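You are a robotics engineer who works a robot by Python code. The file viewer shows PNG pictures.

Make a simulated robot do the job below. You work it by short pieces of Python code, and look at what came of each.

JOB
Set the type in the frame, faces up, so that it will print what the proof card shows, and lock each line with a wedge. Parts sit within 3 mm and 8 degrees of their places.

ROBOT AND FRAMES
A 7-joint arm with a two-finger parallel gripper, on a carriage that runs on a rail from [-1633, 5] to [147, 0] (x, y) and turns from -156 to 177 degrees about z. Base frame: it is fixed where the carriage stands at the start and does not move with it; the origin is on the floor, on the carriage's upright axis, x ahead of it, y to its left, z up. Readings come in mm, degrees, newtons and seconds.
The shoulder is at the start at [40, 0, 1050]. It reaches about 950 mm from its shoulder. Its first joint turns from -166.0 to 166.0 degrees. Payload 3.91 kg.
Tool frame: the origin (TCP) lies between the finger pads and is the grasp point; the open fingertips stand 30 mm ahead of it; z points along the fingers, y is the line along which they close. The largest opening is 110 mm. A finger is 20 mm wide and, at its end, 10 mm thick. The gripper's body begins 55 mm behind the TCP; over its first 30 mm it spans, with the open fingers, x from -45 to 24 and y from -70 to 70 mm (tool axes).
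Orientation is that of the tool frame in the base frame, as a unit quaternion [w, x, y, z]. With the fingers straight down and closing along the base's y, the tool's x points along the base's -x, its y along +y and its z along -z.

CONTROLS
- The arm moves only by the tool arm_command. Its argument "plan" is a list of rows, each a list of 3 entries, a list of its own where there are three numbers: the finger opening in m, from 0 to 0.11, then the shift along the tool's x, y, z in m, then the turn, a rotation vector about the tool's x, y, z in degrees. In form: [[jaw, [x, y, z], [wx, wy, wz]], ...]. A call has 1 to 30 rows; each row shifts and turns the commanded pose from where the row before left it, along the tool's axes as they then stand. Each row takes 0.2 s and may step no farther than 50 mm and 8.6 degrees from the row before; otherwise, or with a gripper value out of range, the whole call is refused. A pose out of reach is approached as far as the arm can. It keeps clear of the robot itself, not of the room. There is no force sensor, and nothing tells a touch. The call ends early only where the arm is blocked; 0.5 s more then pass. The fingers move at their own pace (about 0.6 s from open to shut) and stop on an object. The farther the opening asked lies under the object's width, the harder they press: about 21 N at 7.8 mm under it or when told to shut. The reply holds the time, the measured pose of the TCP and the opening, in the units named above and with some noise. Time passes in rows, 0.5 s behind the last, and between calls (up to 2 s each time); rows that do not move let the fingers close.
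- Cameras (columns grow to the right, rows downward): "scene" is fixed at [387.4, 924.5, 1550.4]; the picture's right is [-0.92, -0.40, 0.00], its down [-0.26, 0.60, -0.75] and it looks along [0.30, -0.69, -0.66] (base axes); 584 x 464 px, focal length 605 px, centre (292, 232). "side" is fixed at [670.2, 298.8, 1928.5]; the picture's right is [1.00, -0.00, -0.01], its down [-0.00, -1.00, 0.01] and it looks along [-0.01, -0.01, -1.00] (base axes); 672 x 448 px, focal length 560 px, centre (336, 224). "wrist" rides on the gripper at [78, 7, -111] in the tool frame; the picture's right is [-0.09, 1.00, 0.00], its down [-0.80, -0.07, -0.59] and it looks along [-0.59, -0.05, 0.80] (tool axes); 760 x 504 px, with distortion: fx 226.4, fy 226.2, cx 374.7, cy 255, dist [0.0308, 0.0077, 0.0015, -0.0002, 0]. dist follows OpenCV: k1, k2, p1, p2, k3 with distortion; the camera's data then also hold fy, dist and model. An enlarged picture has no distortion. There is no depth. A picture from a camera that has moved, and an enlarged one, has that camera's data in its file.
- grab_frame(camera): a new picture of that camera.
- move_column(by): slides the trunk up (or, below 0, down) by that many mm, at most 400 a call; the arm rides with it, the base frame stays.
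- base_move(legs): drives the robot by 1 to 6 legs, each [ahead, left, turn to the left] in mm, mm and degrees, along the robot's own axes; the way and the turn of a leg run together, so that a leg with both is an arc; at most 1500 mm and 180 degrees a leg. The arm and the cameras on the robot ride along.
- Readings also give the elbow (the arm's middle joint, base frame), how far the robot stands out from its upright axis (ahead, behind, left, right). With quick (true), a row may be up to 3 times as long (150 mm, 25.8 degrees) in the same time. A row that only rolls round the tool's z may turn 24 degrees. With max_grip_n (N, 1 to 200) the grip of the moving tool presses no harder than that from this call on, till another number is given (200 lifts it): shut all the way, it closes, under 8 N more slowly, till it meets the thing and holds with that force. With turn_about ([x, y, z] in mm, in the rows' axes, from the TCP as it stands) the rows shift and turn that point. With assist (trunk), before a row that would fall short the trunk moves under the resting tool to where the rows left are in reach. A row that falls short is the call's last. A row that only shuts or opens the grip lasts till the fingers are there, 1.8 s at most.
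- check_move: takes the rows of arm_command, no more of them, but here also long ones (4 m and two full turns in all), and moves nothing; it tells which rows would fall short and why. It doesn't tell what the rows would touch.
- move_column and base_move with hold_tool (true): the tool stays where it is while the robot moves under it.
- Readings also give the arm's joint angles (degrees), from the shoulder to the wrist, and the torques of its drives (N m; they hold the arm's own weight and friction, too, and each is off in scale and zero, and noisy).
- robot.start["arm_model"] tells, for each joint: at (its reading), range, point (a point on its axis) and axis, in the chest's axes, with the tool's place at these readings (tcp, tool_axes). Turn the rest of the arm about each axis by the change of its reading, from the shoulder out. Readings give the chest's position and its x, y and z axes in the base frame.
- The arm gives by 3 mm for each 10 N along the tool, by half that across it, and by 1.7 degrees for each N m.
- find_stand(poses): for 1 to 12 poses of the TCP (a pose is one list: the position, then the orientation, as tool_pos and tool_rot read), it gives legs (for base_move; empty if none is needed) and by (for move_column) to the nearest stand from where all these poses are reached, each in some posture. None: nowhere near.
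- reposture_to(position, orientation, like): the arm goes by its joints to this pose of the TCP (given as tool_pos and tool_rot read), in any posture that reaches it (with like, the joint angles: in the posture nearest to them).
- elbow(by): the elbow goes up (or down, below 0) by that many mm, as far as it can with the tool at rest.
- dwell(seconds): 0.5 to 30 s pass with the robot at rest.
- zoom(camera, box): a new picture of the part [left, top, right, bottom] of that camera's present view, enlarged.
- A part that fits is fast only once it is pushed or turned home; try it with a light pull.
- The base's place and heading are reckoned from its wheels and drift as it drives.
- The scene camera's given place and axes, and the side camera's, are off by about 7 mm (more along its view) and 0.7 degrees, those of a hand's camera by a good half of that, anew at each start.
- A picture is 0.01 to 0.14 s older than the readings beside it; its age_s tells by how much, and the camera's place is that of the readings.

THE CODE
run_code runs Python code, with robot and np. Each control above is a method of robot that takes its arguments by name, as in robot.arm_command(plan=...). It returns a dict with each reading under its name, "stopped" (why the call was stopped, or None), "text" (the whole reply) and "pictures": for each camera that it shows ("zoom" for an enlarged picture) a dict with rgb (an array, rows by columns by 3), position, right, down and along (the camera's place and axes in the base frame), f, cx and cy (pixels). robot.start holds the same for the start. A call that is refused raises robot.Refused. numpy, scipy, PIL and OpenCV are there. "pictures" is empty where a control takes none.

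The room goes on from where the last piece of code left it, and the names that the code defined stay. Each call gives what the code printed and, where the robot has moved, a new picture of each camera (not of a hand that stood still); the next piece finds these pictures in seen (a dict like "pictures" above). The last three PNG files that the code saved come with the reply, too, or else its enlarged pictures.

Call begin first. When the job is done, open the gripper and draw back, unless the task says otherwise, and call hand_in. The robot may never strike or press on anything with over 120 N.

Request:
begin()

```text
The code runs in /workdir/runs/start0.
time: 0.0
tool_pos: [423.9, -185.9, 1106.2]
tool_rot: [-0.001, 0.001, 1.0, 0.0]
finger_gap: 110.0
joint angles: [10.7, 6.9, -16.4, 107.3, 2.1, 66.1, -27.8]
joint torques: [1.16, -13.59, 0.46, -8.31, 0.05, 0.03, 0.07]
elbow: [118.4, -25.8, 1422.2]
trunk travel left (down, up): [-495.0, 95.0]
robot x, y, heading: [-1.1, 0.9, 0.2]
stands out: [477.0, 1843.0, 245.0, 255.0]
chest position: [-0.6, 0.2, 1050.5]
chest axes: [[1.0, 0.0, 0.0], [0.0, 1.0, 0.0], [0.0, 0.0, 1.0]]
at 0 s; pictures: scene, wrist, side
```

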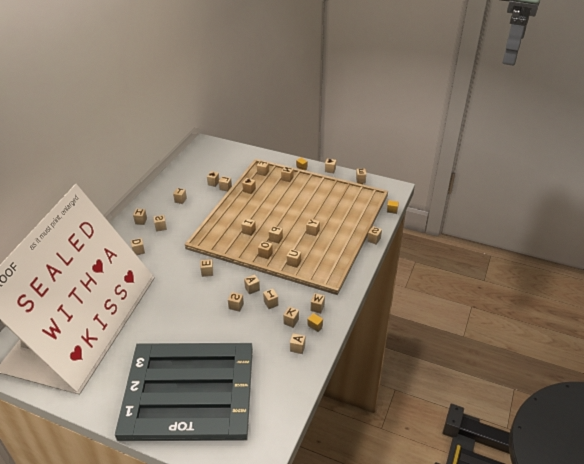

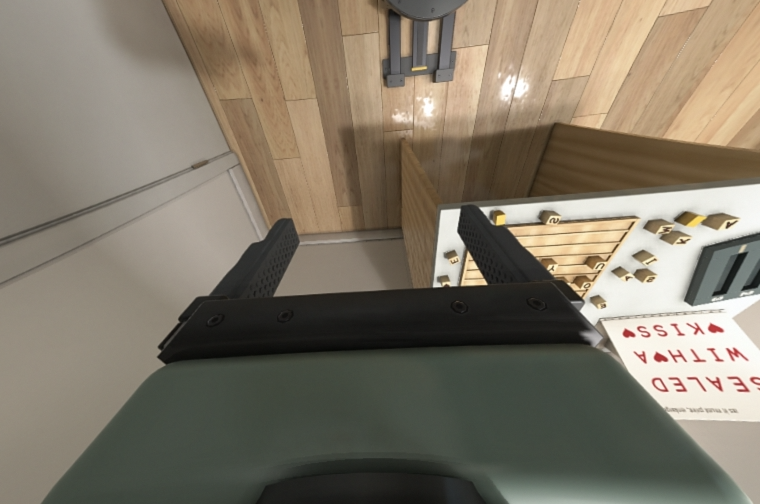

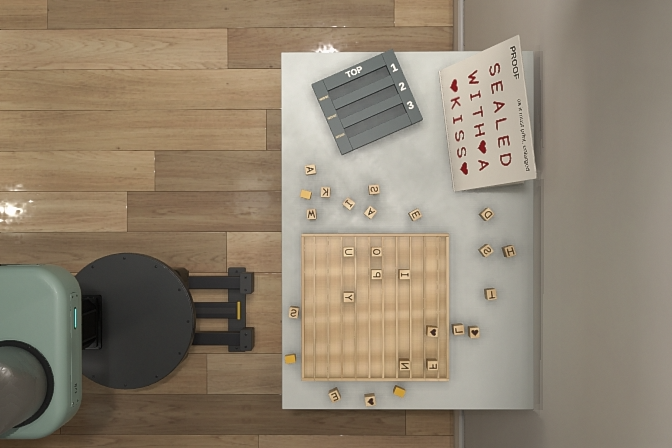

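```python
from PIL import Image
import cv2, json
print({k:(v if k not in('pictures',) else None) for k,v in robot.start.items()})
for k,p in robot.start['pictures'].items():
    print(k,{a:b for a,b in p.items() if a!='rgb'})
r=robot.zoom(camera='side',box=[300,40,440,170]); z1=r['pictures']['zoom']; print(z1['rgb'].shape,{a:b for a,b in z1.items() if a!='rgb'})
r=robot.zoom(camera='side',box=[420,25,560,205]); z2=r['pictures']['zoom']
r=robot.zoom(camera='side',box=[280,150,430,250]); z3=r['pictures']['zoom']
```

```text
{'stopped': None, 'text': 'time: 0.0\ntool_pos: [423.9, -185.9, 1106.2]\ntool_rot: [-0.001, 0.001, 1.0, 0.0]\nfinger_gap: 110.0\njoint angles: [10.7, 6.9, -16.4, 107.3, 2.1, 66.1, -27.8]\njoint torques: [1.16, -13.59, 0.46, -8.31, 0.05, 0.03, 0.07]\nelbow: [118.4, -25.8, 1422.2]\ntrunk travel left (down, up): [-495.0, 95.0]\nrobot x, y, heading: [-1.1, 0.9, 0.2]\nstands out: [477.0, 1843.0, 245.0, 255.0]\nchest position: [-0.6, 0.2, 1050.5]\nchest axes: [[1.0, 0.0, 0.0], [0.0, 1.0, 0.0], [0.0, 0.0, 1.0]]', 'time': 0.0, 'tool_pos': [423.9, -185.9, 1106.2], 'tool_rot': [-0.001, 0.001, 1.0, 0.0], 'finger_gap': 110.0, 'joint angles': [10.7, 6.9, -16.4, 107.3, 2.1, 66.1, -27.8], 'joint torques': [1.16, -13.59, 0.46, -8.31, 0.05, 0.03, 0.07], 'elbow': [118.4, -25.8, 1422.2], 'trunk travel left (down, up)': [-495.0, 95.0], 'robot x, y, heading': [-1.1, 0.9, 0.2], 'stands out': [477.0, 1843.0, 245.0, 255.0], 'chest position': [-0.6, 0.2, 1050.5], 'chest axes': [[1.0, 0.0, 0.0], [0.0, 1.0, 0.0], [0.0, 0.0, 1.0]], 'pictures': None, 'arm_model': {'at': [10.67, 6.87, -16.43, 107.31, 2.12, 66.11, -27.84], 'range': [[-164.0, 164.0], [-84.0, 118.0], [-147.0, 147.0], [2.0, 147.0], [-164.0, 164.0], [-115.0, 115.0], [-172.0, 172.0]], 'point': [[40.0, 0.0, -160.0], [40.0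, 0.0, 0.0], [53.4, -2.5, 113.2], [118.1, -25.6, 372.9], [225.4, -80.7, 360.8], [423.3, -185.2, 261.7], [423.3, -185.2, 191.7]], 'axis': [[0.0, 0.0, -1.0], [0.1851, 0.9827, 0.0], [0.1175, -0.0221, 0.9928], [0.4535, 0.8906, -0.0338], [0.8085, -0.427, -0.405], [0.467, 0.8843, 0.0], [0.0, 0.0, -1.0]], 'slides': [False, False, False, False, False, False, False], 'tcp': [423.3, -185.2, 56.7], 'tool_axes': [[-1.0, -0.0001, 0.0], [-0.0001, 1.0, 0.0], [0.0, 0.0, -1.0]]}}
scene {'position': array([ 387.4,  924.5, 1550.4]), 'right': array([-0.9158, -0.4016,  0.    ]), 'down': array([-0.2648,  0.6039, -0.7518]), 'along': array([ 0.3019, -0.6885, -0.6594]), 'f': 604.8, 'cx': 292.0, 'cy': 232.0, 'age_s': 0.105}
wrist {'position': array([ 345.7, -178.8, 1218.1]), 'right': array([ 8.91e-02,  9.96e-01, -1.00e-04]), 'down': array([ 0.8012, -0.0716,  0.5941]), 'along': array([ 0.5918, -0.0531, -0.8044]), 'f': 226.4, 'cx': 374.7, 'cy': 255.0, 'fy': 226.2, 'dist': array([ 0.0308,  0.0077,  0.0015, -0.0002,  0.    ]), 'model': 'radial', 'age_s': 0.099}
side {'position': array([ 670.2,  298.8, 1928.5]), 'right': array([ 0.9999, -0.0031, -0.0131]), 'down': array([-0.003 , -1.    ,  0.0066]), 'along': array([-0.0131, -0.0066, -0.9999]), 'f': 559.5, 'cx': 336.0, 'cy': 224.0, 'age_s': 0.102}
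(448, 672, 3) {'position': array([ 670.2,  298.8, 1928.5]), 'right': array([ 0.9999, -0.0031, -0.0131]), 'down': array([-0.003 , -1.    ,  0.0066]), 'along': array([-0.0131, -0.0066, -0.9999]), 'f': 1928.2, 'cx': 218.8, 'cy': 634.1, 'age_s': 0.102}
at 0 s; pictures: 002_zoom.png, 003_zoom.png, 004_zoom.png
```

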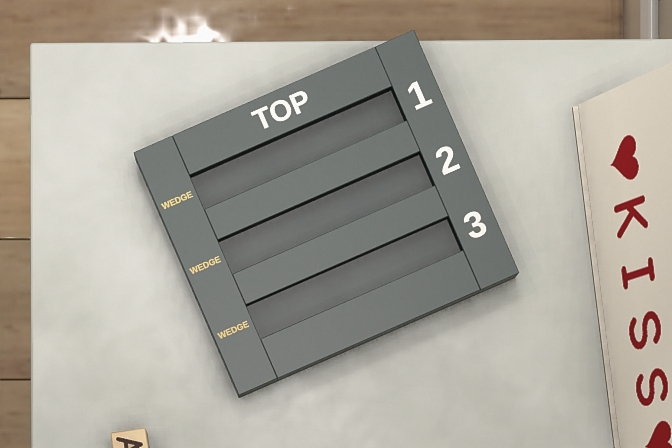

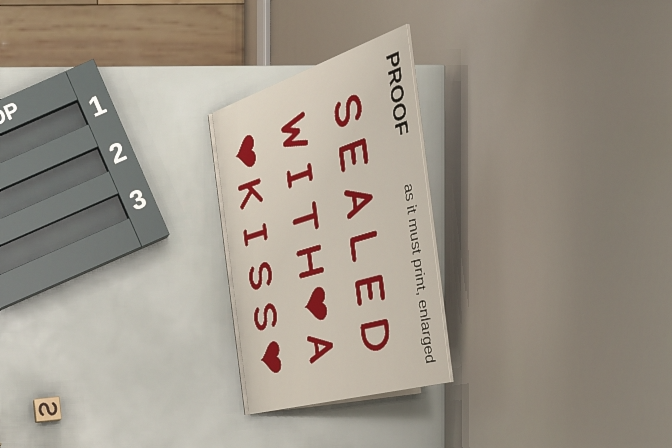

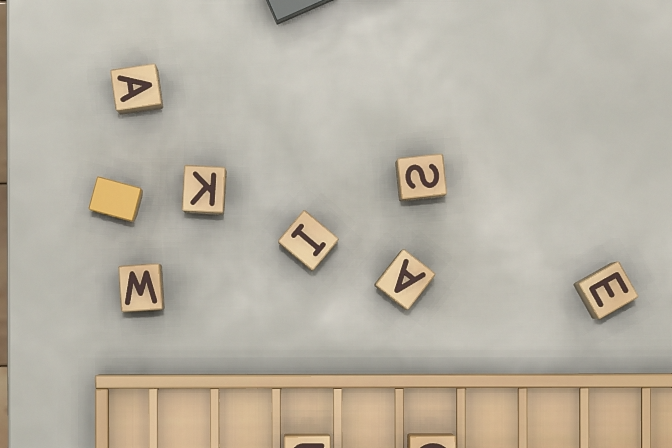

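```python
r=robot.zoom(camera='side',box=[410,190,530,350]); z4=r['pictures']['zoom']
r=robot.zoom(camera='side',box=[280,225,460,345]); z5=r['pictures']['zoom']
r=robot.zoom(camera='side',box=[275,295,460,418]); z6=r['pictures']['zoom']
```

```text
at 0 s; pictures: 005_zoom.png, 006_zoom.png, 007_zoom.png
```

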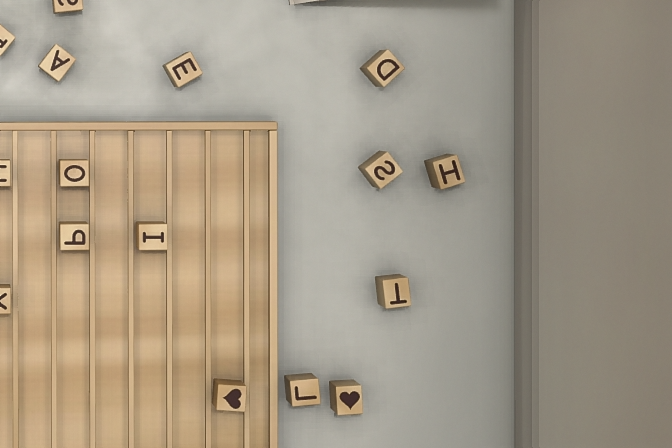

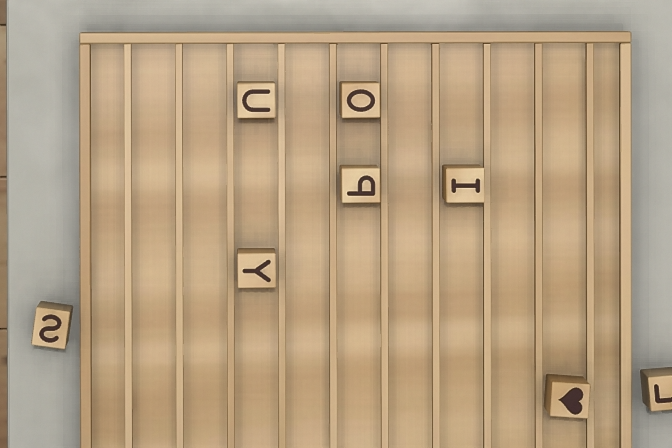

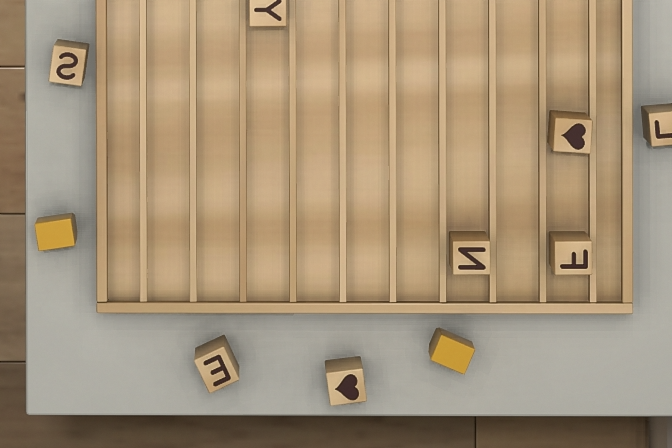

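```python
r=robot.zoom(camera='scene',box=[105,330,265,455]); s1=r['pictures']['zoom']
r=robot.zoom(camera='scene',box=[220,265,340,360]); s2=r['pictures']['zoom']
r=robot.zoom(camera='scene',box=[280,140,410,250]); s3=r['pictures']['zoom']
```

```text
at 0 s; pictures: 008_zoom.png, 009_zoom.png, 010_zoom.png
```

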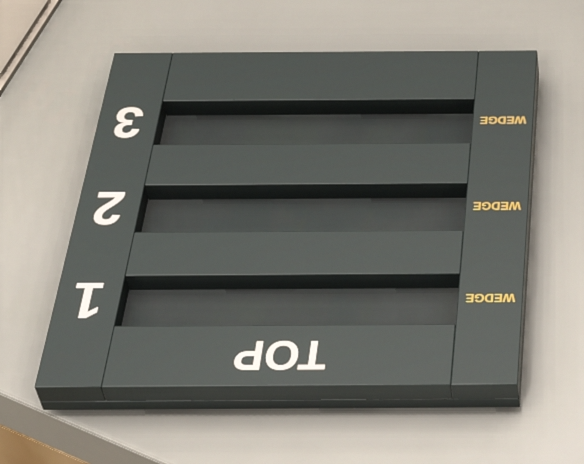

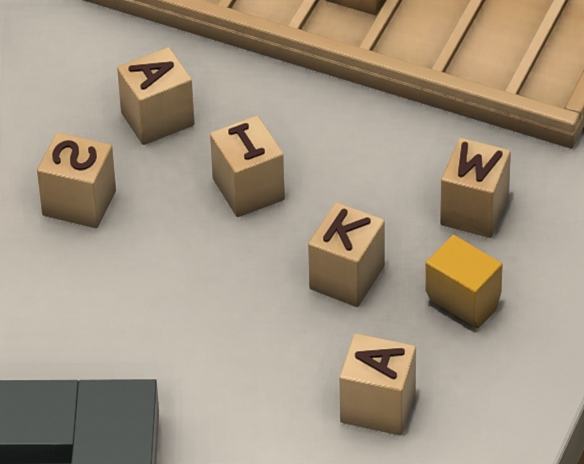

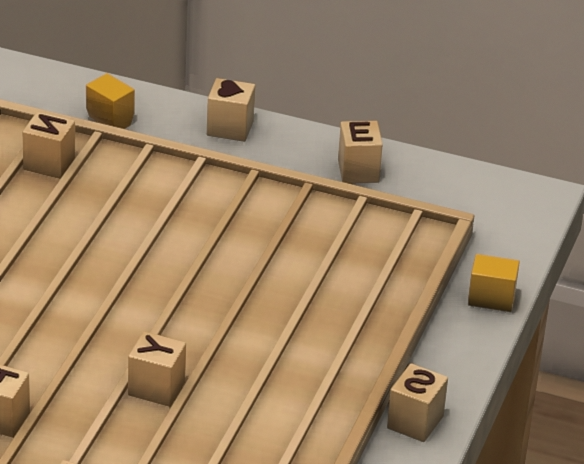

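```python
def Z(cam,box):
    return robot.zoom(camera=cam,box=box)['pictures']['zoom']
def save(img,name):
    Image.fromarray(np.ascontiguousarray(img).astype(np.uint8)).save(name)
a=Z('scene',[280,290,340,338]); b=Z('scene',[365,185,425,233]); c=Z('scene',[280,145,340,193])
print(a['f'],a['rgb'].shape)
```

```text
5846.8 (464, 584, 3)
at 0 s; pictures: 011_zoom.png, 012_zoom.png, 013_zoom.png
```

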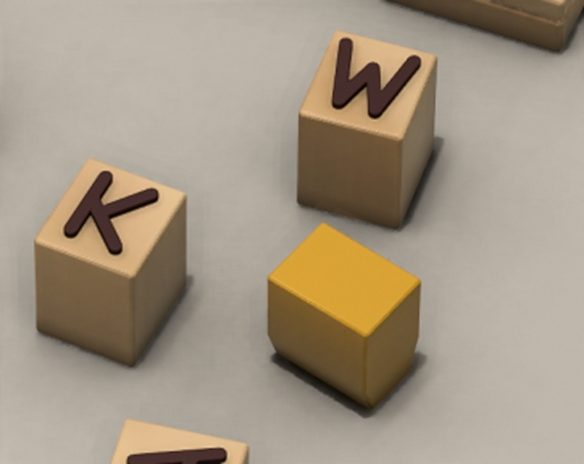

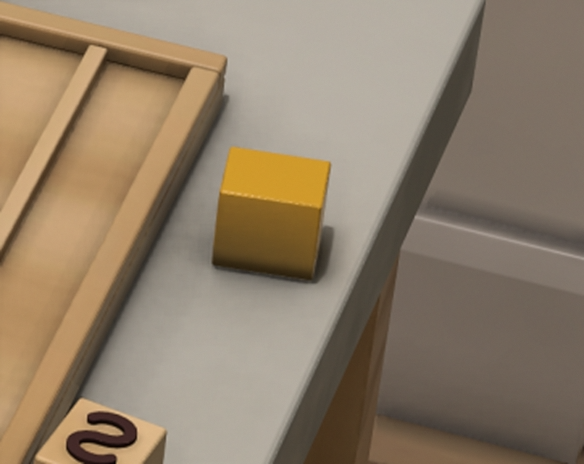

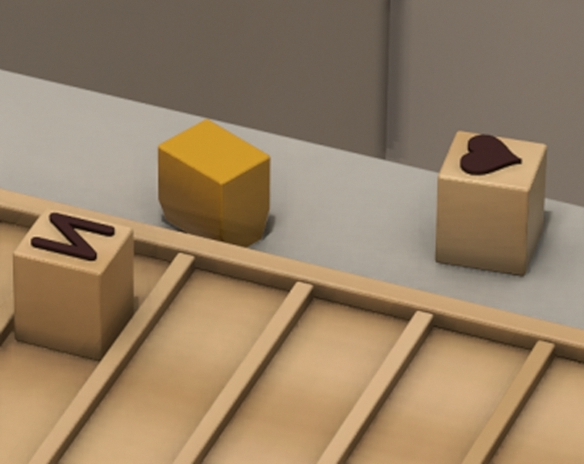

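```python
def ray(p,u,v):
    f=p['f']; fy=p.get('fy',f)
    if 'dist' in p and p['dist'] is not None:
        K=np.array([[f,0,p['cx']],[0,fy,p['cy']],[0,0,1]])
        x,y=cv2.undistortPoints(np.array([[[u,v]]],float),K,np.array(p['dist'],float))[0,0]
    else:
        x=(u-p['cx'])/f; y=(v-p['cy'])/fy
    d=x*np.array(p['right'])+y*np.array(p['down'])+np.array(p['along'])
    return np.array(p['position'],float),d/np.linalg.norm(d)
def onz(p,u,v,z):
    o,d=ray(p,u,v); return o+d*(z-o[2])/d[2]
def tri(obs):
    A=np.zeros((3,3));b=np.zeros(3);R=[]
    for p,u,v in obs:
        o,d=ray(p,u,v);M=np.eye(3)-np.outer(d,d);A+=M;b+=M@o;R.append((o,M))
    X=np.linalg.solve(A,b)
    return X,[np.linalg.norm(M@(X-o)) for o,M in R]
def proj(p,X):
    X=np.atleast_2d(X)-p['position']
    x=X@p['right'];y=X@p['down'];z=X@p['along']
    x=x/z;y=y/z
    if 'dist' in p and p['dist'] is not None:
        k1,k2,p1,p2,k3=p['dist'];r2=x*x+y*y;k=1+k1*r2+k2*r2**2+k3*r2**3
        x,y=x*k+2*p1*x*y+p2*(r2+2*x*x),y*k+p1*(r2+2*y*y)+2*p2*x*y
    return np.stack([p['cx']+p['f']*x,p['cy']+p.get('fy',p['f'])*y],1)
np.set_printoptions(precision=2,suppress=True,linewidth=150)
# W top corners
for (u,v),(u2,v2) in zip([(119,266),(161,264),(162,310),(121,312)],[(402,136),(299,112),(336,32),(437,55)]):
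    print(tri([(z3,u,v),(a,u2,v2)]))
# frame top corners
for (u,v),(u2,v2) in zip([(134,153),(415,30),(518,272),(239,396)],[(518,384),(35,387),(115,53),(537,51)]):
    print(tri([(z1,u,v),(s1,u2,v2)]))
```

```text
(array([600.14, 320.84, 840.33]), [np.float64(1.5303647320771434), np.float64(1.5303647320773452)])
(array([618.11, 321.59, 838.87]), [np.float64(1.2957878994191256), np.float64(1.295787899419304)])
(array([618.97, 301.82, 838.13]), [np.float64(1.873168674825236), np.float64(1.8731686748251946)])
(array([601.29, 301.02, 839.46]), [np.float64(1.9659541189313718), np.float64(1.9659541189312288)])
(array([608.85, 564.81, 833.51]), [np.float64(0.29584451639844894), np.float64(0.2958445163985311)])
(array([768.01, 633.95, 830.47]), [np.float64(0.2746990146923881), np.float64(0.27469901469239705)])
(array([826.93, 496.93, 831.16]), [np.float64(0.8393593466172953), np.float64(0.8393593466173438)])
(array([668.85, 427.35, 832.2 ]), [np.float64(1.2515740509464521), np.float64(1.2515740509465307)])
at 0 s; pictures: none, as the robot has not moved
```

```python
px0=dict(A1=(310,170),K=(325,192),w1=(306,195),W=(311,214),I1=(349,204),A2=(370,212),S1=(374,190),E1=(416,214),D=(487,214),S2=(486,250),H=(508,252),T=(490,294),L=(458,330),h1=(474,332),h2=(432,331),F=(432,365),N=(404,365),w3=(399,391),h3=(370,400),E2=(335,396),w2=(290,358),S3=(293,312),U=(348,252),O=(376,252),P=(376,274),I2=(404,274),Y=(348,297))
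side0=robot.start['pictures']['side']
def ortho(p,c,z,half=20,res=0.2,ang=0):
    n=int(round(2*half/res)) if np.isscalar(half) else None
    hx,hy=(half,half) if np.isscalar(half) else half
    nx,ny=int(round(2*hx/res)),int(round(2*hy/res))
    gx,gy=np.meshgrid((np.arange(nx)-(nx-1)/2)*res,-(np.arange(ny)-(ny-1)/2)*res)
    ca,sa=np.cos(np.radians(ang)),np.sin(np.radians(ang))
    P=np.stack([c[0]+ca*gx-sa*gy,c[1]+sa*gx+ca*gy,np.full_like(gx,z)],-1).reshape(-1,3)
    uv=proj(p,P).reshape(ny,nx,2).astype(np.float32)
    return cv2.remap(p['rgb'],uv[...,0],uv[...,1],cv2.INTER_CUBIC)
zs0={};tiles=[]
for k,(u,v) in px0.items():
    zs0[k]=Z('side',[u-48,v-32,u+48,v+32])
    c=onz(side0,u,v,839)
    t=ortho(zs0[k],c,839,20,0.25).copy()
    cv2.putText(t,k,(2,14),0,0.5,(255,0,0),1);tiles.append(t)
    print(k,c)
tiles.append(np.zeros_like(t))
save(np.vstack([np.hstack(tiles[i*7:i*7+7]) for i in range(4)]),'all.png')
```

```text
A1 [605.61 396.93 839.  ]
K [634.7  353.99 839.  ]
w1 [597.65 348.28 839.  ]
W [607.27 311.24 839.  ]
I1 [681.35 330.46 839.  ]
A2 [722.15 314.76 839.  ]
S1 [730.04 357.52 839.  ]
E1 [811.49 310.58 839.  ]
D [949.   310.13 839.  ]
S2 [946.98 240.26 839.  ]
H [989.51 236.27 839.  ]
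T [954.61 154.76 839.  ]
L [892.52  84.78 839.  ]
h1 [923.52  80.88 839.  ]
h2 [842.07  82.86 839.  ]
F [841.94  16.6  839.  ]
N [787.53  16.58 839.  ]
w3 [777.68 -34.16 839.  ]
h3 [721.17 -51.8  839.  ]
E2 [652.94 -44.05 839.  ]
w2 [565.29  30.21 839.  ]
S3 [571.48 120.13 839.  ]
U [679.13 237.   839.  ]
O [733.62 236.88 839.  ]
P [733.5  194.03 839.  ]
I2 [787.93 193.93 839.  ]
Y [678.87 149.28 839.  ]
at 0 s; pictures: all.png
```

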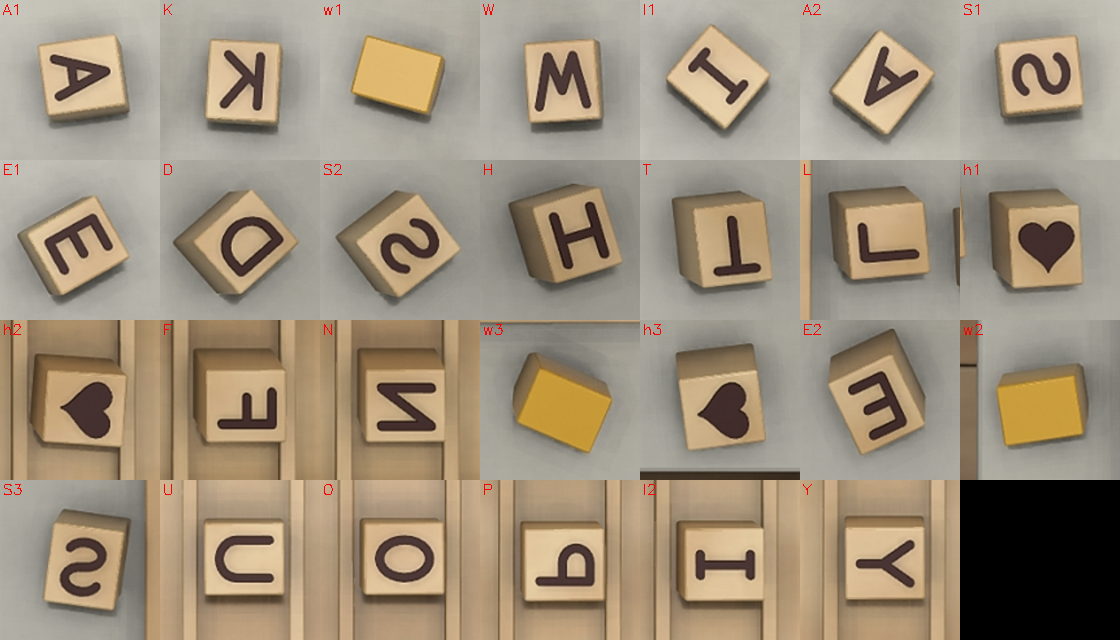

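```python
from scipy.spatial.transform import Rotation as Rot
from scipy.optimize import least_squares
AM=robot.start['arm_model']
q0=np.array(AM['at']);PT=np.array(AM['point']);AX=np.array(AM['axis']);AX/=np.linalg.norm(AX,axis=1)[:,None];RG=np.array(AM['range'])
T0=np.array(AM['tcp']);R0=np.array(AM['tool_axes']).T
def fk(q,full=False):
    R=np.eye(3);t=np.zeros(3);pts=[]
    for i in range(7):
        pts.append(R@PT[i]+t)
        Ri=Rot.from_rotvec(AX[i]*np.radians(q[i]-q0[i])).as_matrix()
        t=t+R@(PT[i]-Ri@PT[i]);R=R@Ri
    return (R@T0+t,R@R0,np.array(pts)) if full else (R@T0+t,R@R0)
for q4 in [2,5,10,15,20,25,30,40,60]:
    p,R,pts=fk([0,0,0,q4,0,0,0],True);print(q4,np.linalg.norm(pts[5]-pts[1]),pts[3],pts[5],p)
print(fk([0]*7))
for uv in [(190,175),(391,87),(406,121),(205,209),(219,241),(420,153),(435,186),(247,304),(448,217),(464,250),(261,337)]:
    X=onz(z1,*uv,832);print(uv,X,np.hypot(X[0]-180,X[1]-22))
def quat(R):
    q=Rot.from_matrix(R).as_quat();return [q[3],q[0],q[1],q[2]]
def toolR(az,tilt=0,flip=False):
    # fingers lean toward azimuth az by tilt; camera on the near side (tool x = -az dir) unless flip
    a=np.radians(az);t=np.radians(tilt)
    d=np.array([np.cos(a),np.sin(a),0]);y=np.array([-np.sin(a),np.cos(a),0])
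    z=np.sin(t)*d+np.array([0,0,-np.cos(t)])
    if flip:y=-y
    return np.stack([np.cross(y,z),y,z],1)
for t in [0,15,20,25,30]:
    print(t,robot.find_stand(poses=[[765,597,865]+quat(toolR(23.5,t))]))
```

```text
2 741.1147976595612 [ 77.85   0.01 379.97] [ 52.62   0.03 741.01] [ 59.79   0.05 945.88]
5 742.503611056744 [ 77.85   0.01 379.97] [ 71.55   0.03 741.83] [ 89.43   0.05 946.05]
10 743.687971872951 [ 77.85   0.01 379.97] [103.11   0.04 741.01] [138.72   0.05 942.89]
15 743.4576980298707 [ 77.85   0.01 379.97] [134.48   0.04 737.43] [187.55   0.05 935.44]
20 741.8132288139599 [ 77.85   0.01 379.97] [165.42   0.04 731.13] [235.55   0.06 923.77]
25 738.7577013637803 [ 77.85   0.01 379.97] [195.7    0.04 722.16] [282.34   0.06 907.95]
30 734.2969448420467 [ 77.85   0.01 379.97] [225.07   0.04 710.59] [327.58   0.06 888.12]
40 721.1964514587299 [ 77.85   0.01 379.97] [280.25   0.05 680.  ] [412.03   0.07 837.04]
60 678.684460657411 [ 77.85   0.01 379.97] [370.66   0.05 592.69] [548.2    0.08 695.18]
(array([ 40.05,   0.05, 944.91]), array([[ 1.,  0.,  0.],
       [-0.,  1.,  0.],
       [-0., -0.,  1.]]))
(190, 175) [640.28 552.36 832.  ] 702.2431321849164
(391, 87) [754.44 601.49 832.  ] 815.9533118190981
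(406, 121) [762.88 582.19 832.  ] 808.4309146052202
(205, 209) [648.74 533.03 832.  ] 693.4490983013271
(219, 241) [656.64 514.84 832.  ] 685.6164221954972
(420, 153) [770.77 564.02 832.  ] 801.7433697827465
(435, 186) [779.22 545.29 832.  ] 795.5429032903733
(247, 304) [672.43 479.01 832.  ] 671.8229640555513
(448, 217) [786.54 527.69 832.  ] 789.6886793004008
(464, 250) [795.55 508.95 832.  ] 784.8727682380332
(261, 337) [680.33 460.24 832.  ] 665.1198185695038
0 {'stopped': None, 'text': 'legs: None\nby: None', 'legs': None, 'by': None, 'pictures': {}}
15 {'stopped': None, 'text': 'legs: None\nby: None', 'legs': None, 'by': None, 'pictures': {}}
20 {'stopped': None, 'text': 'legs: None\nby: None', 'legs': None, 'by': None, 'pictures': {}}
25 {'stopped': None, 'text': 'legs: None\nby: None', 'legs': None, 'by': None, 'pictures': {}}
30 {'stopped': None, 'text': 'legs: None\nby: None', 'legs': None, 'by': None, 'pictures': {}}
at 0 s; pictures: scene, wrist, side
```

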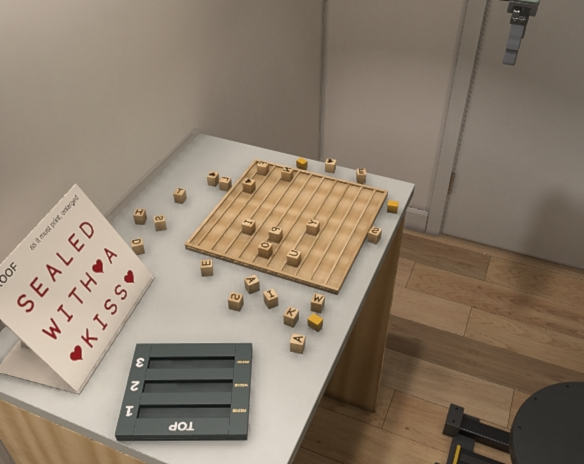

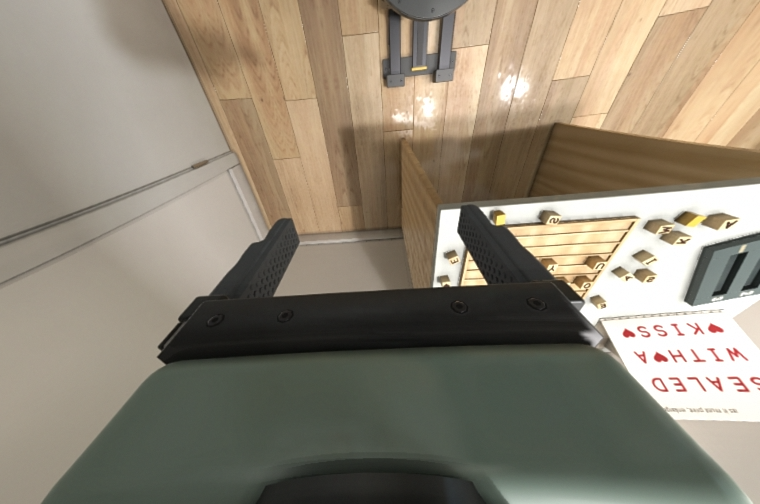

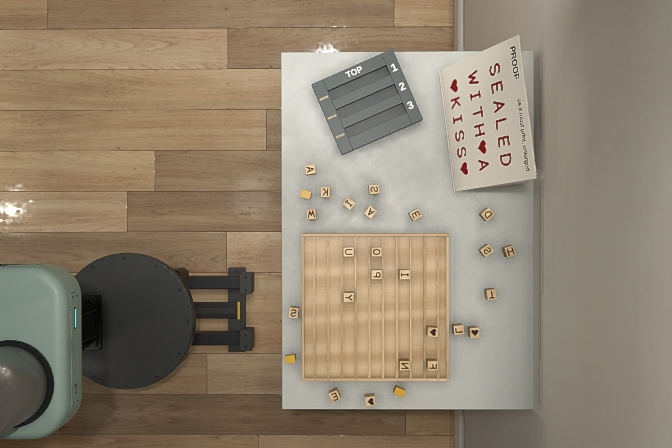

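```python
r=robot.base_move(legs=[[147,0,0],[0,0,32]])
print(r['text'])
```

```text
time: 3.1
tool_pos: [608.3, 73.0, 1107.8]
tool_rot: [0.001, -0.281, 0.96, 0.0]
finger_gap: 110.0
joint angles: [10.7, 6.9, -16.4, 107.3, 2.1, 66.1, -27.8]
joint torques: [1.0, -13.11, 0.68, -8.29, 0.07, -0.02, 0.14]
elbow: [266.2, 45.5, 1424.2]
trunk travel left (down, up): [-495.0, 95.0]
robot x, y, heading: [153.1, 0.4, 32.6]
stands out: [477.0, 1740.0, 1180.0, 255.0]
chest position: [151.4, -0.2, 1050.0]
chest axes: [[0.8421, 0.5394, -0.0002], [-0.5394, 0.8421, -0.0003], [0.0, 0.0004, 1.0]]
at 3 s; pictures: scene, wrist, side
```

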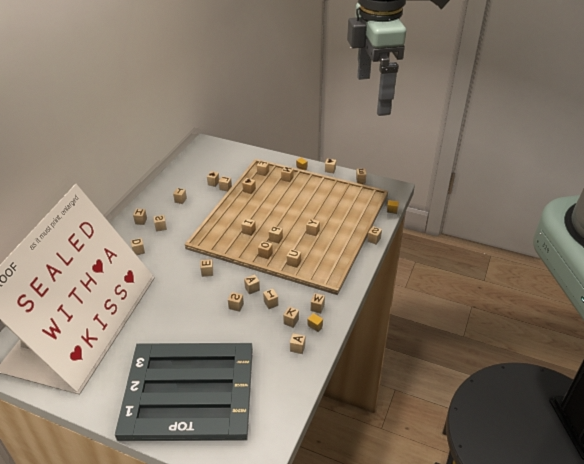

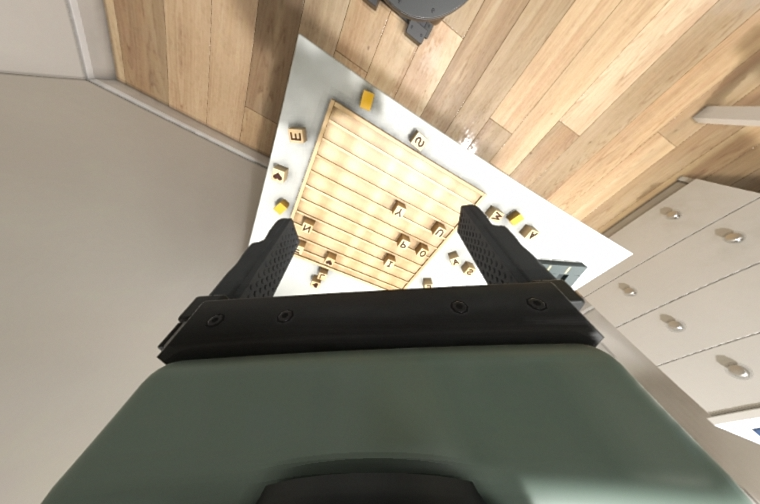

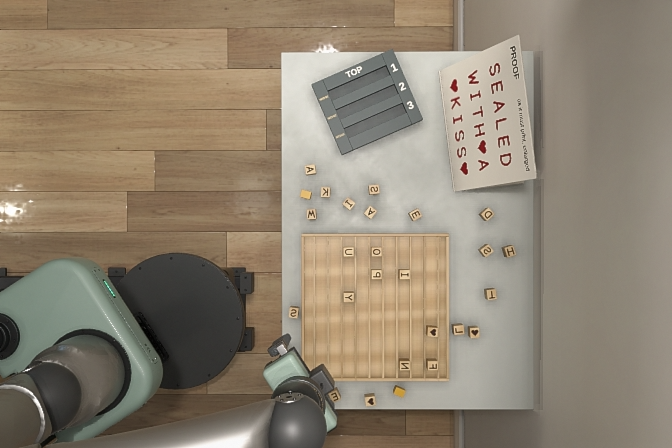

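```python
S={'r':r}
def Rq(q): return Rot.from_quat([q[1],q[2],q[3],q[0]]).as_matrix()
def cur():
    r=S['r'];return np.array(r['tool_pos']),Rq(r['tool_rot'])
def rows_between(p0,Ra,p1,Rb,jaw,step=40,astep=7.5,nmin=1):
    rv=Rot.from_matrix(Ra.T@Rb).as_rotvec()
    n=int(max(nmin,np.ceil(np.linalg.norm(p1-p0)/step),np.ceil(np.degrees(np.linalg.norm(rv))/astep)))
    rows=[];R=Ra.copy();dR=Rot.from_rotvec(rv/n).as_matrix()
    for i in range(n):
        rows.append([float(jaw)/1000,(R.T@(p1-p0)/n/1000).tolist(),np.degrees(rv/n).tolist()]);R=R@dR
    return rows
def chk(wps,jaw=110):
    p,R=cur();rows=[]
    for p1,R1 in wps:
        p1=np.array(p1,float);rows+=rows_between(p,R,p1,R1,jaw,step=150,astep=25);p,R=p1,R1
    return robot.check_move(plan=rows)['text']
for t in [15,20,25,30,35]:
    print(t,chk([([620,450,930],toolR(23.5,t)),([750,588,865],toolR(23.5,t))]))
for t in [0]:
    print(t,chk([([600,450,930],toolR(23.5,t)),([652,546,865],toolR(23.5,t))]))
for t in [30,35,40]:
    print('H',t,chk([([800,200,930],toolR(17,t)),([975,232,860],toolR(17,t))]))
```

```text
15 would fall short: row 5 (row 5: the arm is stretched; short by 8.0 mm and 0.0 degrees; no clear posture reaches the last pose from here; it does with the tool turned by [27.0, -11.0, 5.0] degrees about the base axes; with assist the robot looks for a place from which the rows are in reach)
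20 every row is in reach
25 every row is in reach
30 every row is in reach
35 every row is in reach
0 every row is in reach
H 30 every row is in reach
H 35 every row is in reach
H 40 every row is in reach
at 3 s; pictures: scene, wrist, side
```

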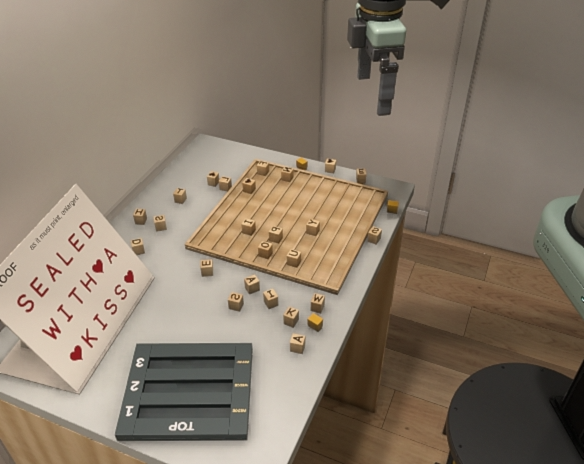

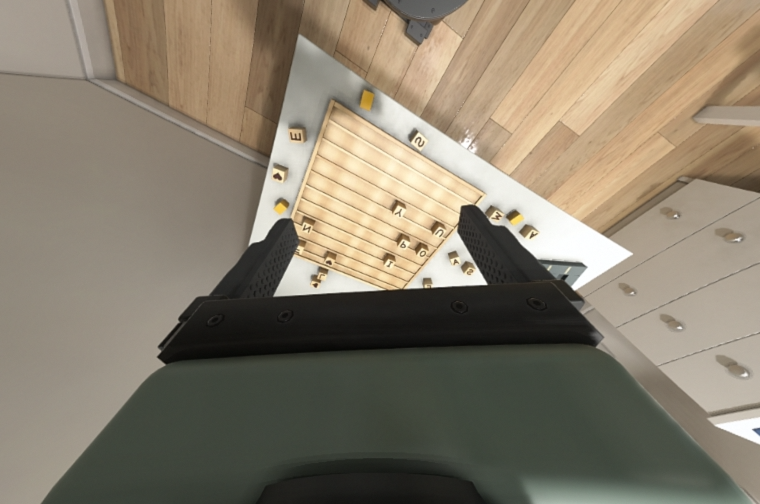

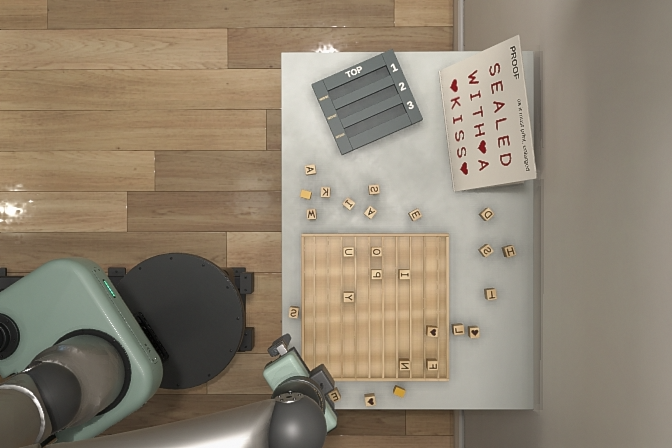

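```python
S['jaw']=110
def cmd(rows,**kw):
    r=None
    for i in range(0,len(rows),30):
        r=robot.arm_command(plan=rows[i:i+30],**kw);S['r']=r
        if r['stopped']: print('STOPPED',r['stopped']);break
    return r
def go(wps,jaw=None,step=40,astep=7.5,**kw):
    if jaw is not None:S['jaw']=jaw
    p,R=S.get('cmd') or cur();rows=[]
    for p1,R1 in wps:
        p1=np.array(p1,float);rows+=rows_between(p,R,p1,R1,S['jaw'],step,astep);p,R=p1,R1
    r=cmd(rows,**kw);S['cmd']=(p,R) if not r['stopped'] else None
    return r
def err(p,R):
    pc,Rc=cur();return pc-p,np.degrees(Rot.from_matrix(Rc@R.T).as_rotvec())
S['cmd']=None
r=go([([640,330,940],toolR(20,0))]);print(r['text']);print(err(*S['cmd']))
for i in range(6):
    r=robot.dwell(seconds=0.5);print(r['tool_pos'],r['tool_rot'],r['joint angles'],r['finger_gap'],r['chest position'])
g=robot.grab_frame(camera='wrist');print(g.keys());print(g['text']);print({k:v for k,v in g['pictures']['wrist'].items() if k!='rgb'})
```

```text
time: 5.1
tool_pos: [642.8, 329.2, 936.4]
tool_rot: [-0.002, -0.175, 0.984, -0.002]
finger_gap: 110.0
joint angles: [-7.8, 35.5, -8.9, 94.1, 6.5, 51.2, 8.8]
joint torques: [1.19, -22.32, 0.22, -6.93, 0.14, -0.11, 0.17]
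elbow: [380.4, 177.3, 1339.9]
joints allow a turn about the tool's z of: [200.0, -230.0]
trunk travel left (down, up): [-495.0, 95.0]
robot x, y, heading: [153.0, 0.3, 32.7]
stands out: [640.0, 1739.0, 1180.0, 213.0]
chest position: [151.7, -2.0, 1050.9]
chest axes: [[0.8419, 0.5396, 0.0003], [-0.5396, 0.8419, 0.0002], [-0.0001, -0.0003, 1.0]]
(array([ 2.8, -0.8, -3.6]), array([-0.27,  0.19,  0.17]))
[642.8, 328.9, 936.4] [-0.001, -0.176, 0.984, -0.001] [-7.7, 35.4, -8.9, 94.2, 6.5, 51.1, 8.7] 110.0 [151.8, -1.7, 1050.9]
[642.8, 328.8, 936.4] [-0.001, -0.176, 0.984, -0.001] [-7.7, 35.3, -8.9, 94.3, 6.5, 51.1, 8.7] 110.0 [151.8, -1.7, 1050.9]
[642.8, 328.8, 936.4] [-0.001, -0.176, 0.984, -0.001] [-7.7, 35.3, -8.9, 94.2, 6.5, 51.1, 8.7] 110.0 [151.8, -1.7, 1050.9]
[642.8, 328.8, 936.4] [-0.001, -0.176, 0.984, -0.001] [-7.7, 35.3, -8.9, 94.2, 6.5, 51.1, 8.7] 110.0 [151.8, -1.7, 1050.9]
[642.8, 328.8, 936.4] [-0.001, -0.176, 0.984, -0.001] [-7.7, 35.3, -8.9, 94.2, 6.5, 51.1, 8.7] 110.0 [151.8, -1.7, 1050.9]
[642.8, 328.8, 936.4] [-0.001, -0.176, 0.984, -0.001] [-7.7, 35.3, -8.9, 94.2, 6.5, 51.1, 8.7] 110.0 [151.8, -1.7, 1050.9]
dict_keys(['stopped', 'text', 'taken', 'pictures'])
taken
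{'position': array([ 567.7,  307. , 1047.7]), 'right': array([-0.26,  0.96, -0.  ]), 'down': array([0.78, 0.21, 0.59]), 'along': array([ 0.57,  0.15, -0.81]), 'f': 226.4, 'cx': 374.7, 'cy': 255.0, 'fy': 226.2, 'dist': array([ 0.03,  0.01,  0.  , -0.  ,  0.  ]), 'model': 'radial', 'age_s': 0.082}
at 8 s; pictures: scene, wrist, side
```

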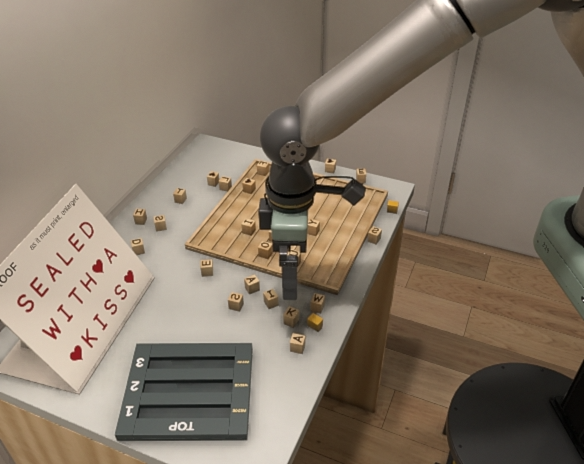

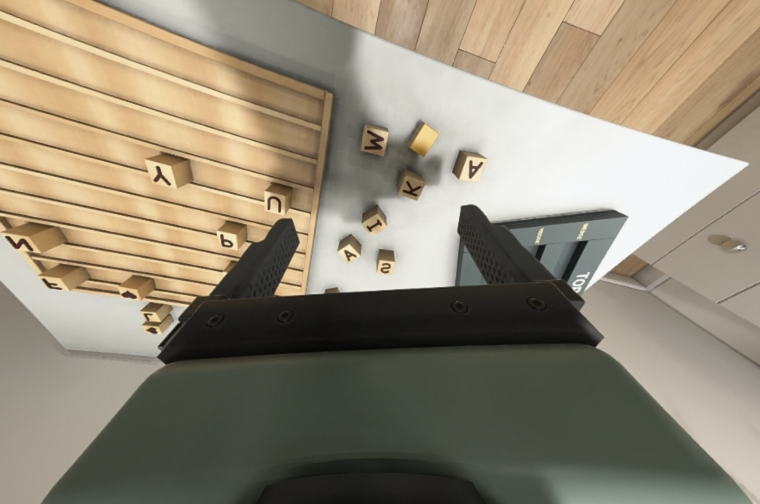

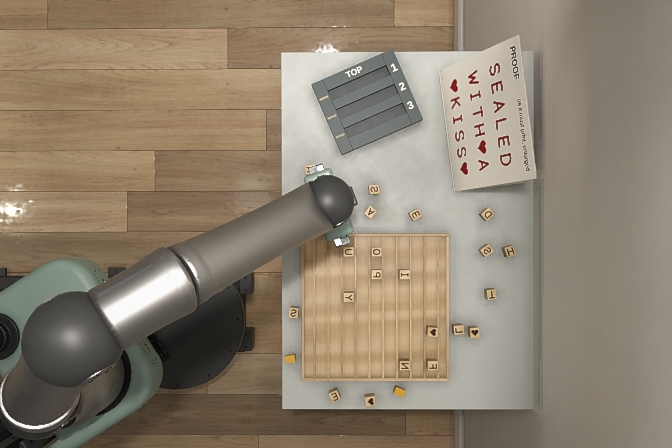

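```python
def wz(box=[230,60,530,300]):
    return Z('wrist',box)
CAL=[]
def rec():
    robot_r=robot.dwell(seconds=0.5);S['r']=robot_r
    g=robot.grab_frame(camera='wrist')['pictures']['wrist']
    d=dict(r={k:v for k,v in robot_r.items() if k!='pictures'},cmd=S['cmd'],full=g)
    return d
def zoom_at(X,half=40):
    g=robot.grab_frame(camera='wrist')['pictures']['wrist']
    u,v=proj(g,X)[0]
    hw=half*1.5
    u=np.clip(u,hw,760-hw);v=np.clip(v,half,504-half)
    return Z('wrist',[int(u-hw),int(v-half),int(u+hw),int(v+half)])
for p,az,t in [([640,330,935],20,0),([650,335,915],20,0),([660,360,925],60,0),([660,330,925],-30,0),([680,350,925],20,22),([660,350,925],100,0),([660,330,925],-70,0),([640,330,935],20,0)]:
    go([(p,toolR(az,t))])
    d=rec();d['z']=zoom_at([640,345,839],85);CAL.append(d)
    print(p,az,t,err(*S['cmd']),S['r']['joint angles'],S['r']['chest position'])
print({k:v for k,v in d['z'].items() if k!='rgb'},d['z']['rgb'].shape)
save(CAL[1]['z']['rgb'],'a.png');save(CAL[4]['z']['rgb'],'b.png');save(CAL[5]['z']['rgb'],'c.png')
```

```text
[640, 330, 935] 20 0 (array([ 3.2, -1.3, -2.8]), array([-0.13,  0.09,  0.28])) [-7.7, 35.6, -8.8, 94.4, 6.6, 50.7, 8.7] [151.8, -1.7, 1050.9]
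[650, 335, 915] 20 0 (array([ 1.8, -0.8, -3.7]), array([-0.13,  0.09,  0.28])) [-7.2, 38.7, -8.5, 92.5, 6.9, 49.4, 8.4] [151.8, -1.7, 1050.9]
[660, 360, 925] 60 0 (array([ 0.1, -1.1, -0.7]), array([-0.2 , -0.11,  0.16])) [-2.1, 40.0, 1.1, 87.2, -1.1, 53.0, -23.8] [151.8, -1.7, 1050.9]
[660, 330, 925] -30 0 (array([-0.9, -1. , -1.8]), array([0.17, 0.19, 0.2 ])) [-13.9, 39.4, -19.6, 91.5, 15.9, 52.0, 51.0] [151.8, -1.7, 1050.9]
[680, 350, 925] 20 22 (array([-0.1,  0.8,  0.3]), array([-0.18,  0.08,  0.14])) [-11.5, 33.9, -11.1, 102.2, 0.6, 23.3, 15.3] [151.8, -1.7, 1050.9]
[660, 350, 925] 100 0 (array([-1.9, -1.3,  0.5]), array([ 0.09, -0.07, -0.02])) [9.3, 40.0, 16.4, 89.1, -13.2, 52.6, -55.8] [151.8, -1.7, 1050.9]
[660, 330, 925] -70 0 (array([-0.3, -2.4, -1.2]), array([ 0.29,  0.22, -0.05])) [-16.7, 39.8, -23.7, 91.7, 19.2, 52.6, 88.8] [151.8, -1.7, 1050.9]
[640, 330, 935] 20 0 (array([-0.6, -2.6, -0.5]), array([ 0.02, -0.11,  0.17])) [-3.3, 34.7, -2.7, 95.3, 2.1, 49.9, 12.1] [151.8, -1.7, 1050.9]
{'position': array([ 563.7,  305.6, 1043.9]), 'right': array([-0.26,  0.96,  0.  ]), 'down': array([0.77, 0.21, 0.6 ]), 'along': array([ 0.57,  0.16, -0.8 ]), 'f': 677.5, 'cx': 325.4, 'cy': 423.6, 'age_s': 0.093} (505, 760, 3)
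at 30 s; pictures: scene, wrist, side, a.png, b.png, c.png
```

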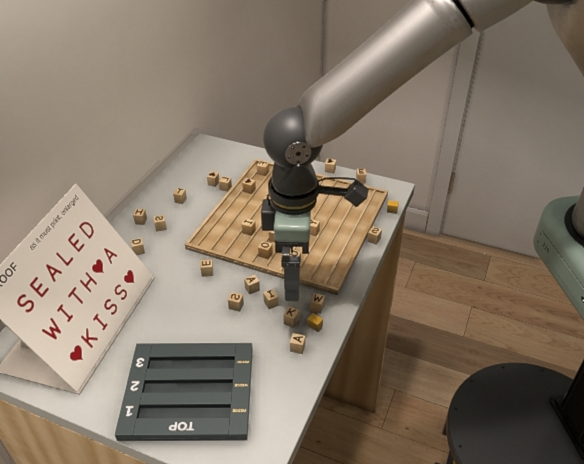

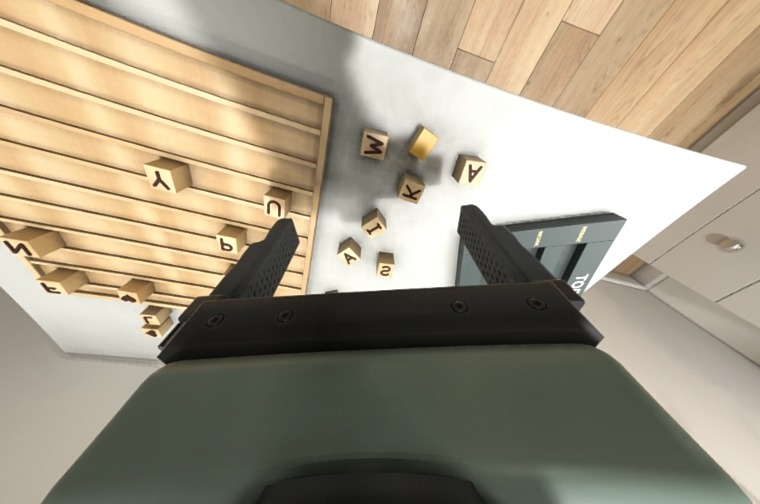

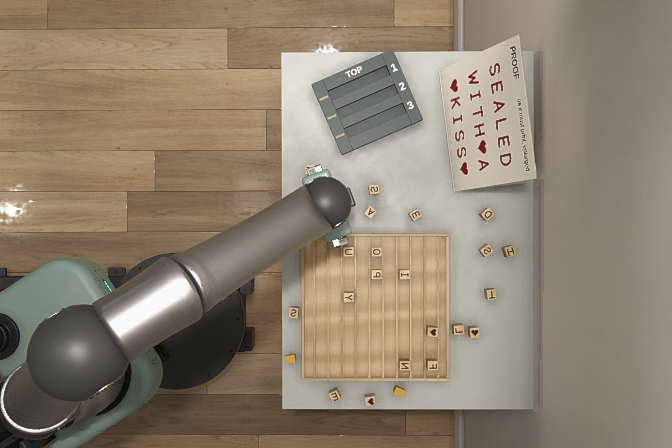

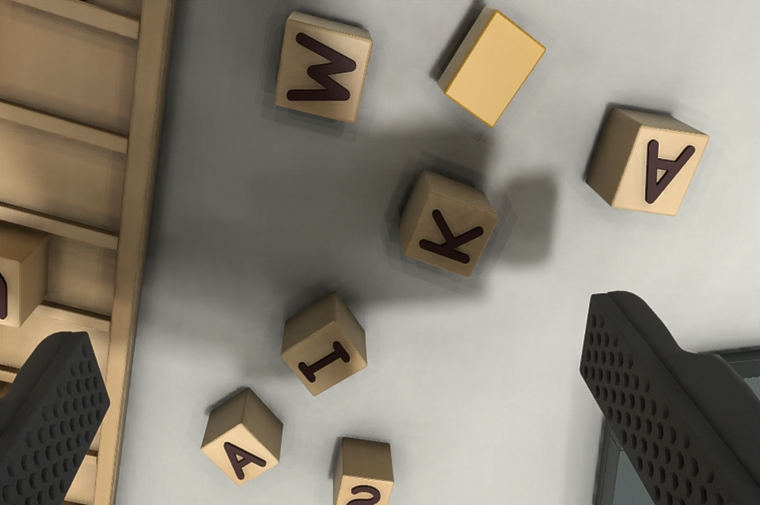

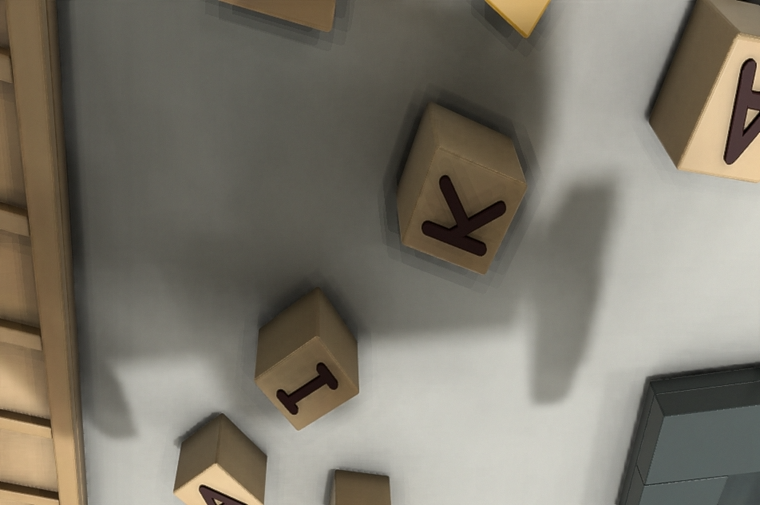

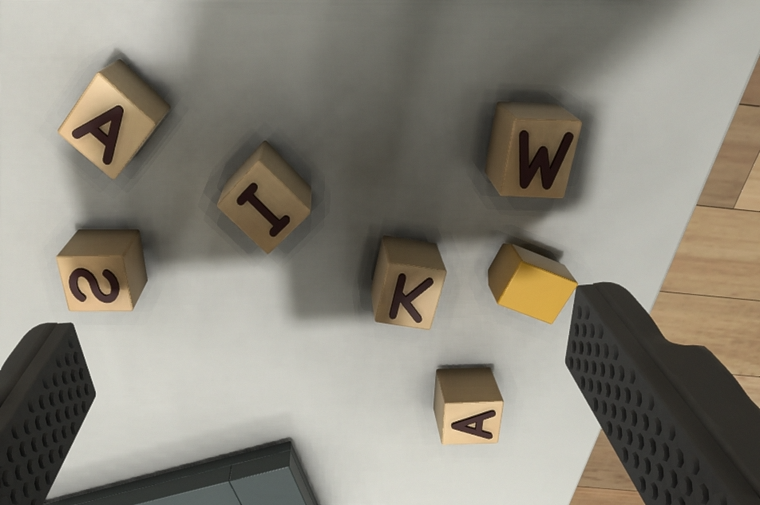

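```python
def camR(p): 
    M=np.stack([p['right'],p['down'],p['along']],1);U,s,V=np.linalg.svd(M);return U@V
for d in CAL:
    p,R=np.array(d['r']['tool_pos']),Rq(d['r']['tool_rot'])
    print(R.T@(d['z']['position']-p),np.degrees(Rot.from_matrix(R.T@camR(d['z'])).as_rotvec()), d['z']['position']-d['full']['position'])
def glyph(p,c,z,half=16,res=0.15,dbg=None):
    im=ortho(p,c,z,half,res).astype(float)
    n=im.shape[0]
    # dark brown glyph: low green, red>green
    g=cv2.GaussianBlur(im,(0,0),1.0)
    loc=cv2.GaussianBlur(cv2.morphologyEx(g[...,1].astype(np.float32),cv2.MORPH_CLOSE,cv2.getStructuringElement(cv2.MORPH_ELLIPSE,(int(14/res)|1,)*2)),(0,0),3)
    m=((g[...,1]<0.55*loc)&(g[...,0]>1.12*g[...,1])&(g[...,2]>0.75*g[...,1])).astype(np.uint8)
    k,lab,st,cen=cv2.connectedComponentsWithStats(m)
    best=None
    for i in range(1,k):
        A=st[i,4]*res*res
        if A<20 or A>170 or st[i,0]==0 or st[i,1]==0 or st[i,0]+st[i,2]==n or st[i,1]+st[i,3]==n: continue
        dd=np.hypot(*(cen[i]-(n-1)/2))
        if best is None or dd<best[0]:best=(dd,i,A)
    if dbg is not None:
        o=im.astype(np.uint8).copy()
        if best:
            cs,_=cv2.findContours((lab==best[1]).astype(np.uint8),cv2.RETR_LIST,cv2.CHAIN_APPROX_NONE);cv2.drawContours(o,cs,-1,(0,255,0),1)
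        dbg.append(o)
    if best is None:return None
    ce=(cen[best[1]]-(n-1)/2)*res
    return np.array([c[0]+ce[0],c[1]-ce[1],z]),best[2]
names=['A1','K','W','I1','A2','S1']
P0={k:onz(side0,*v,839) for k,v in px0.items()}
dbg=[];OBS=[]
for j,d in enumerate(CAL):
    for k in names:
        o=glyph(d['z'],P0[k],839,half=24,res=0.2,dbg=dbg)
        if o is not None: OBS.append((j,k,proj(d['z'],o[0])[0],o[1]));print(j,k,o[0]-P0[k],round(o[1]))
save(cv2.resize(np.vstack([np.hstack(dbg[i*6:i*6+6]) for i in range(len(CAL))]),None,fx=.6,fy=.6),'a.png')
```

```text
[  77.73    6.27 -112.53] [-27.46 -30.12  91.5 ] [0. 0. 0.]
[  77.71    6.59 -111.03] [-27.66 -30.15  91.52] [0. 0. 0.]
[  77.96    6.9  -111.37] [-27.69 -30.07  91.6 ] [0. 0. 0.]
[  77.38    7.81 -110.46] [-27.72 -30.14  91.43] [0. 0. 0.]
[  78.6     4.69 -111.08] [-27.65 -30.05  91.46] [0. 0. 0.]
[  79.82    5.88 -111.01] [-27.65 -30.16  91.59] [0. 0. 0.]
[  78.23    6.25 -112.04] [-27.69 -30.28  91.46] [0. 0. 0.]
[  78.36    5.6  -109.56] [-27.65 -30.07  91.4 ] [0. 0. 0.]
0 A1 [-0.63 -4.92  0.  ] 34
0 K [-0.75  7.02  0.  ] 52
0 W [-4.26  5.92  0.  ] 90
0 I1 [-1.72  6.86  0.  ] 41
0 A2 [2.21 4.31 0.  ] 75
0 S1 [2.01 7.79 0.  ] 75
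1 A1 [-4.97 11.13  0.  ] 86
1 K [-1.97  7.85  0.  ] 58
1 W [-5.32  6.95  0.  ] 94
1 I1 [-2.75  7.42  0.  ] 38
1 A2 [0.82 5.35 0.  ] 77
1 S1 [-3.69  9.22  0.  ] 35
2 A1 [-5.91 10.28  0.  ] 79
2 K [-2.97  6.61  0.  ] 53
2 W [-5.96  5.32  0.  ] 75
2 I1 [-3.49  6.09  0.  ] 39
2 A2 [-0.43  4.    0.  ] 62
2 S1 [-0.16  7.49  0.  ] 82
3 K [-1.64  7.84  0.  ] 84
3 W [-4.42  6.93  0.  ] 101
3 I1 [-2.29  7.68  0.  ] 35
3 A2 [-0.07  5.63  0.  ] 56
3 S1 [1.18 8.66 0.  ] 80
4 A1 [-5.2   9.29  0.  ] 85
4 K [-3.13  6.35  0.  ] 69
4 I1 [-3.92  6.07  0.  ] 45
4 A2 [-1.84  2.19  0.  ] 50
5 A1 [-7.    9.98  0.  ] 78
5 K [-4.26  6.35  0.  ] 73
5 W [-7.04  4.54  0.  ] 78
5 I1 [-4.23  5.07  0.  ] 38
5 A2 [-0.78  2.76  0.  ] 70
5 S1 [-0.77  6.76  0.  ] 73
6 K [-2.32  5.8   0.  ] 81
6 W [-5.31  5.14  0.  ] 83
6 I1 [-3.02  5.74  0.  ] 37
6 A2 [0.67 3.02 0.  ] 62
6 S1 [0.48 6.41 0.  ] 85
7 A1 [-1.71 -6.12  0.  ] 39
7 K [-2.12  5.68  0.  ] 52
7 W [-5.5   4.84  0.  ] 87
7 I1 [-3.1   5.61  0.  ] 43
7 A2 [0.28 3.52 0.  ] 75
7 S1 [0.04 6.6  0.  ] 74
at 30 s; pictures: a.png
```

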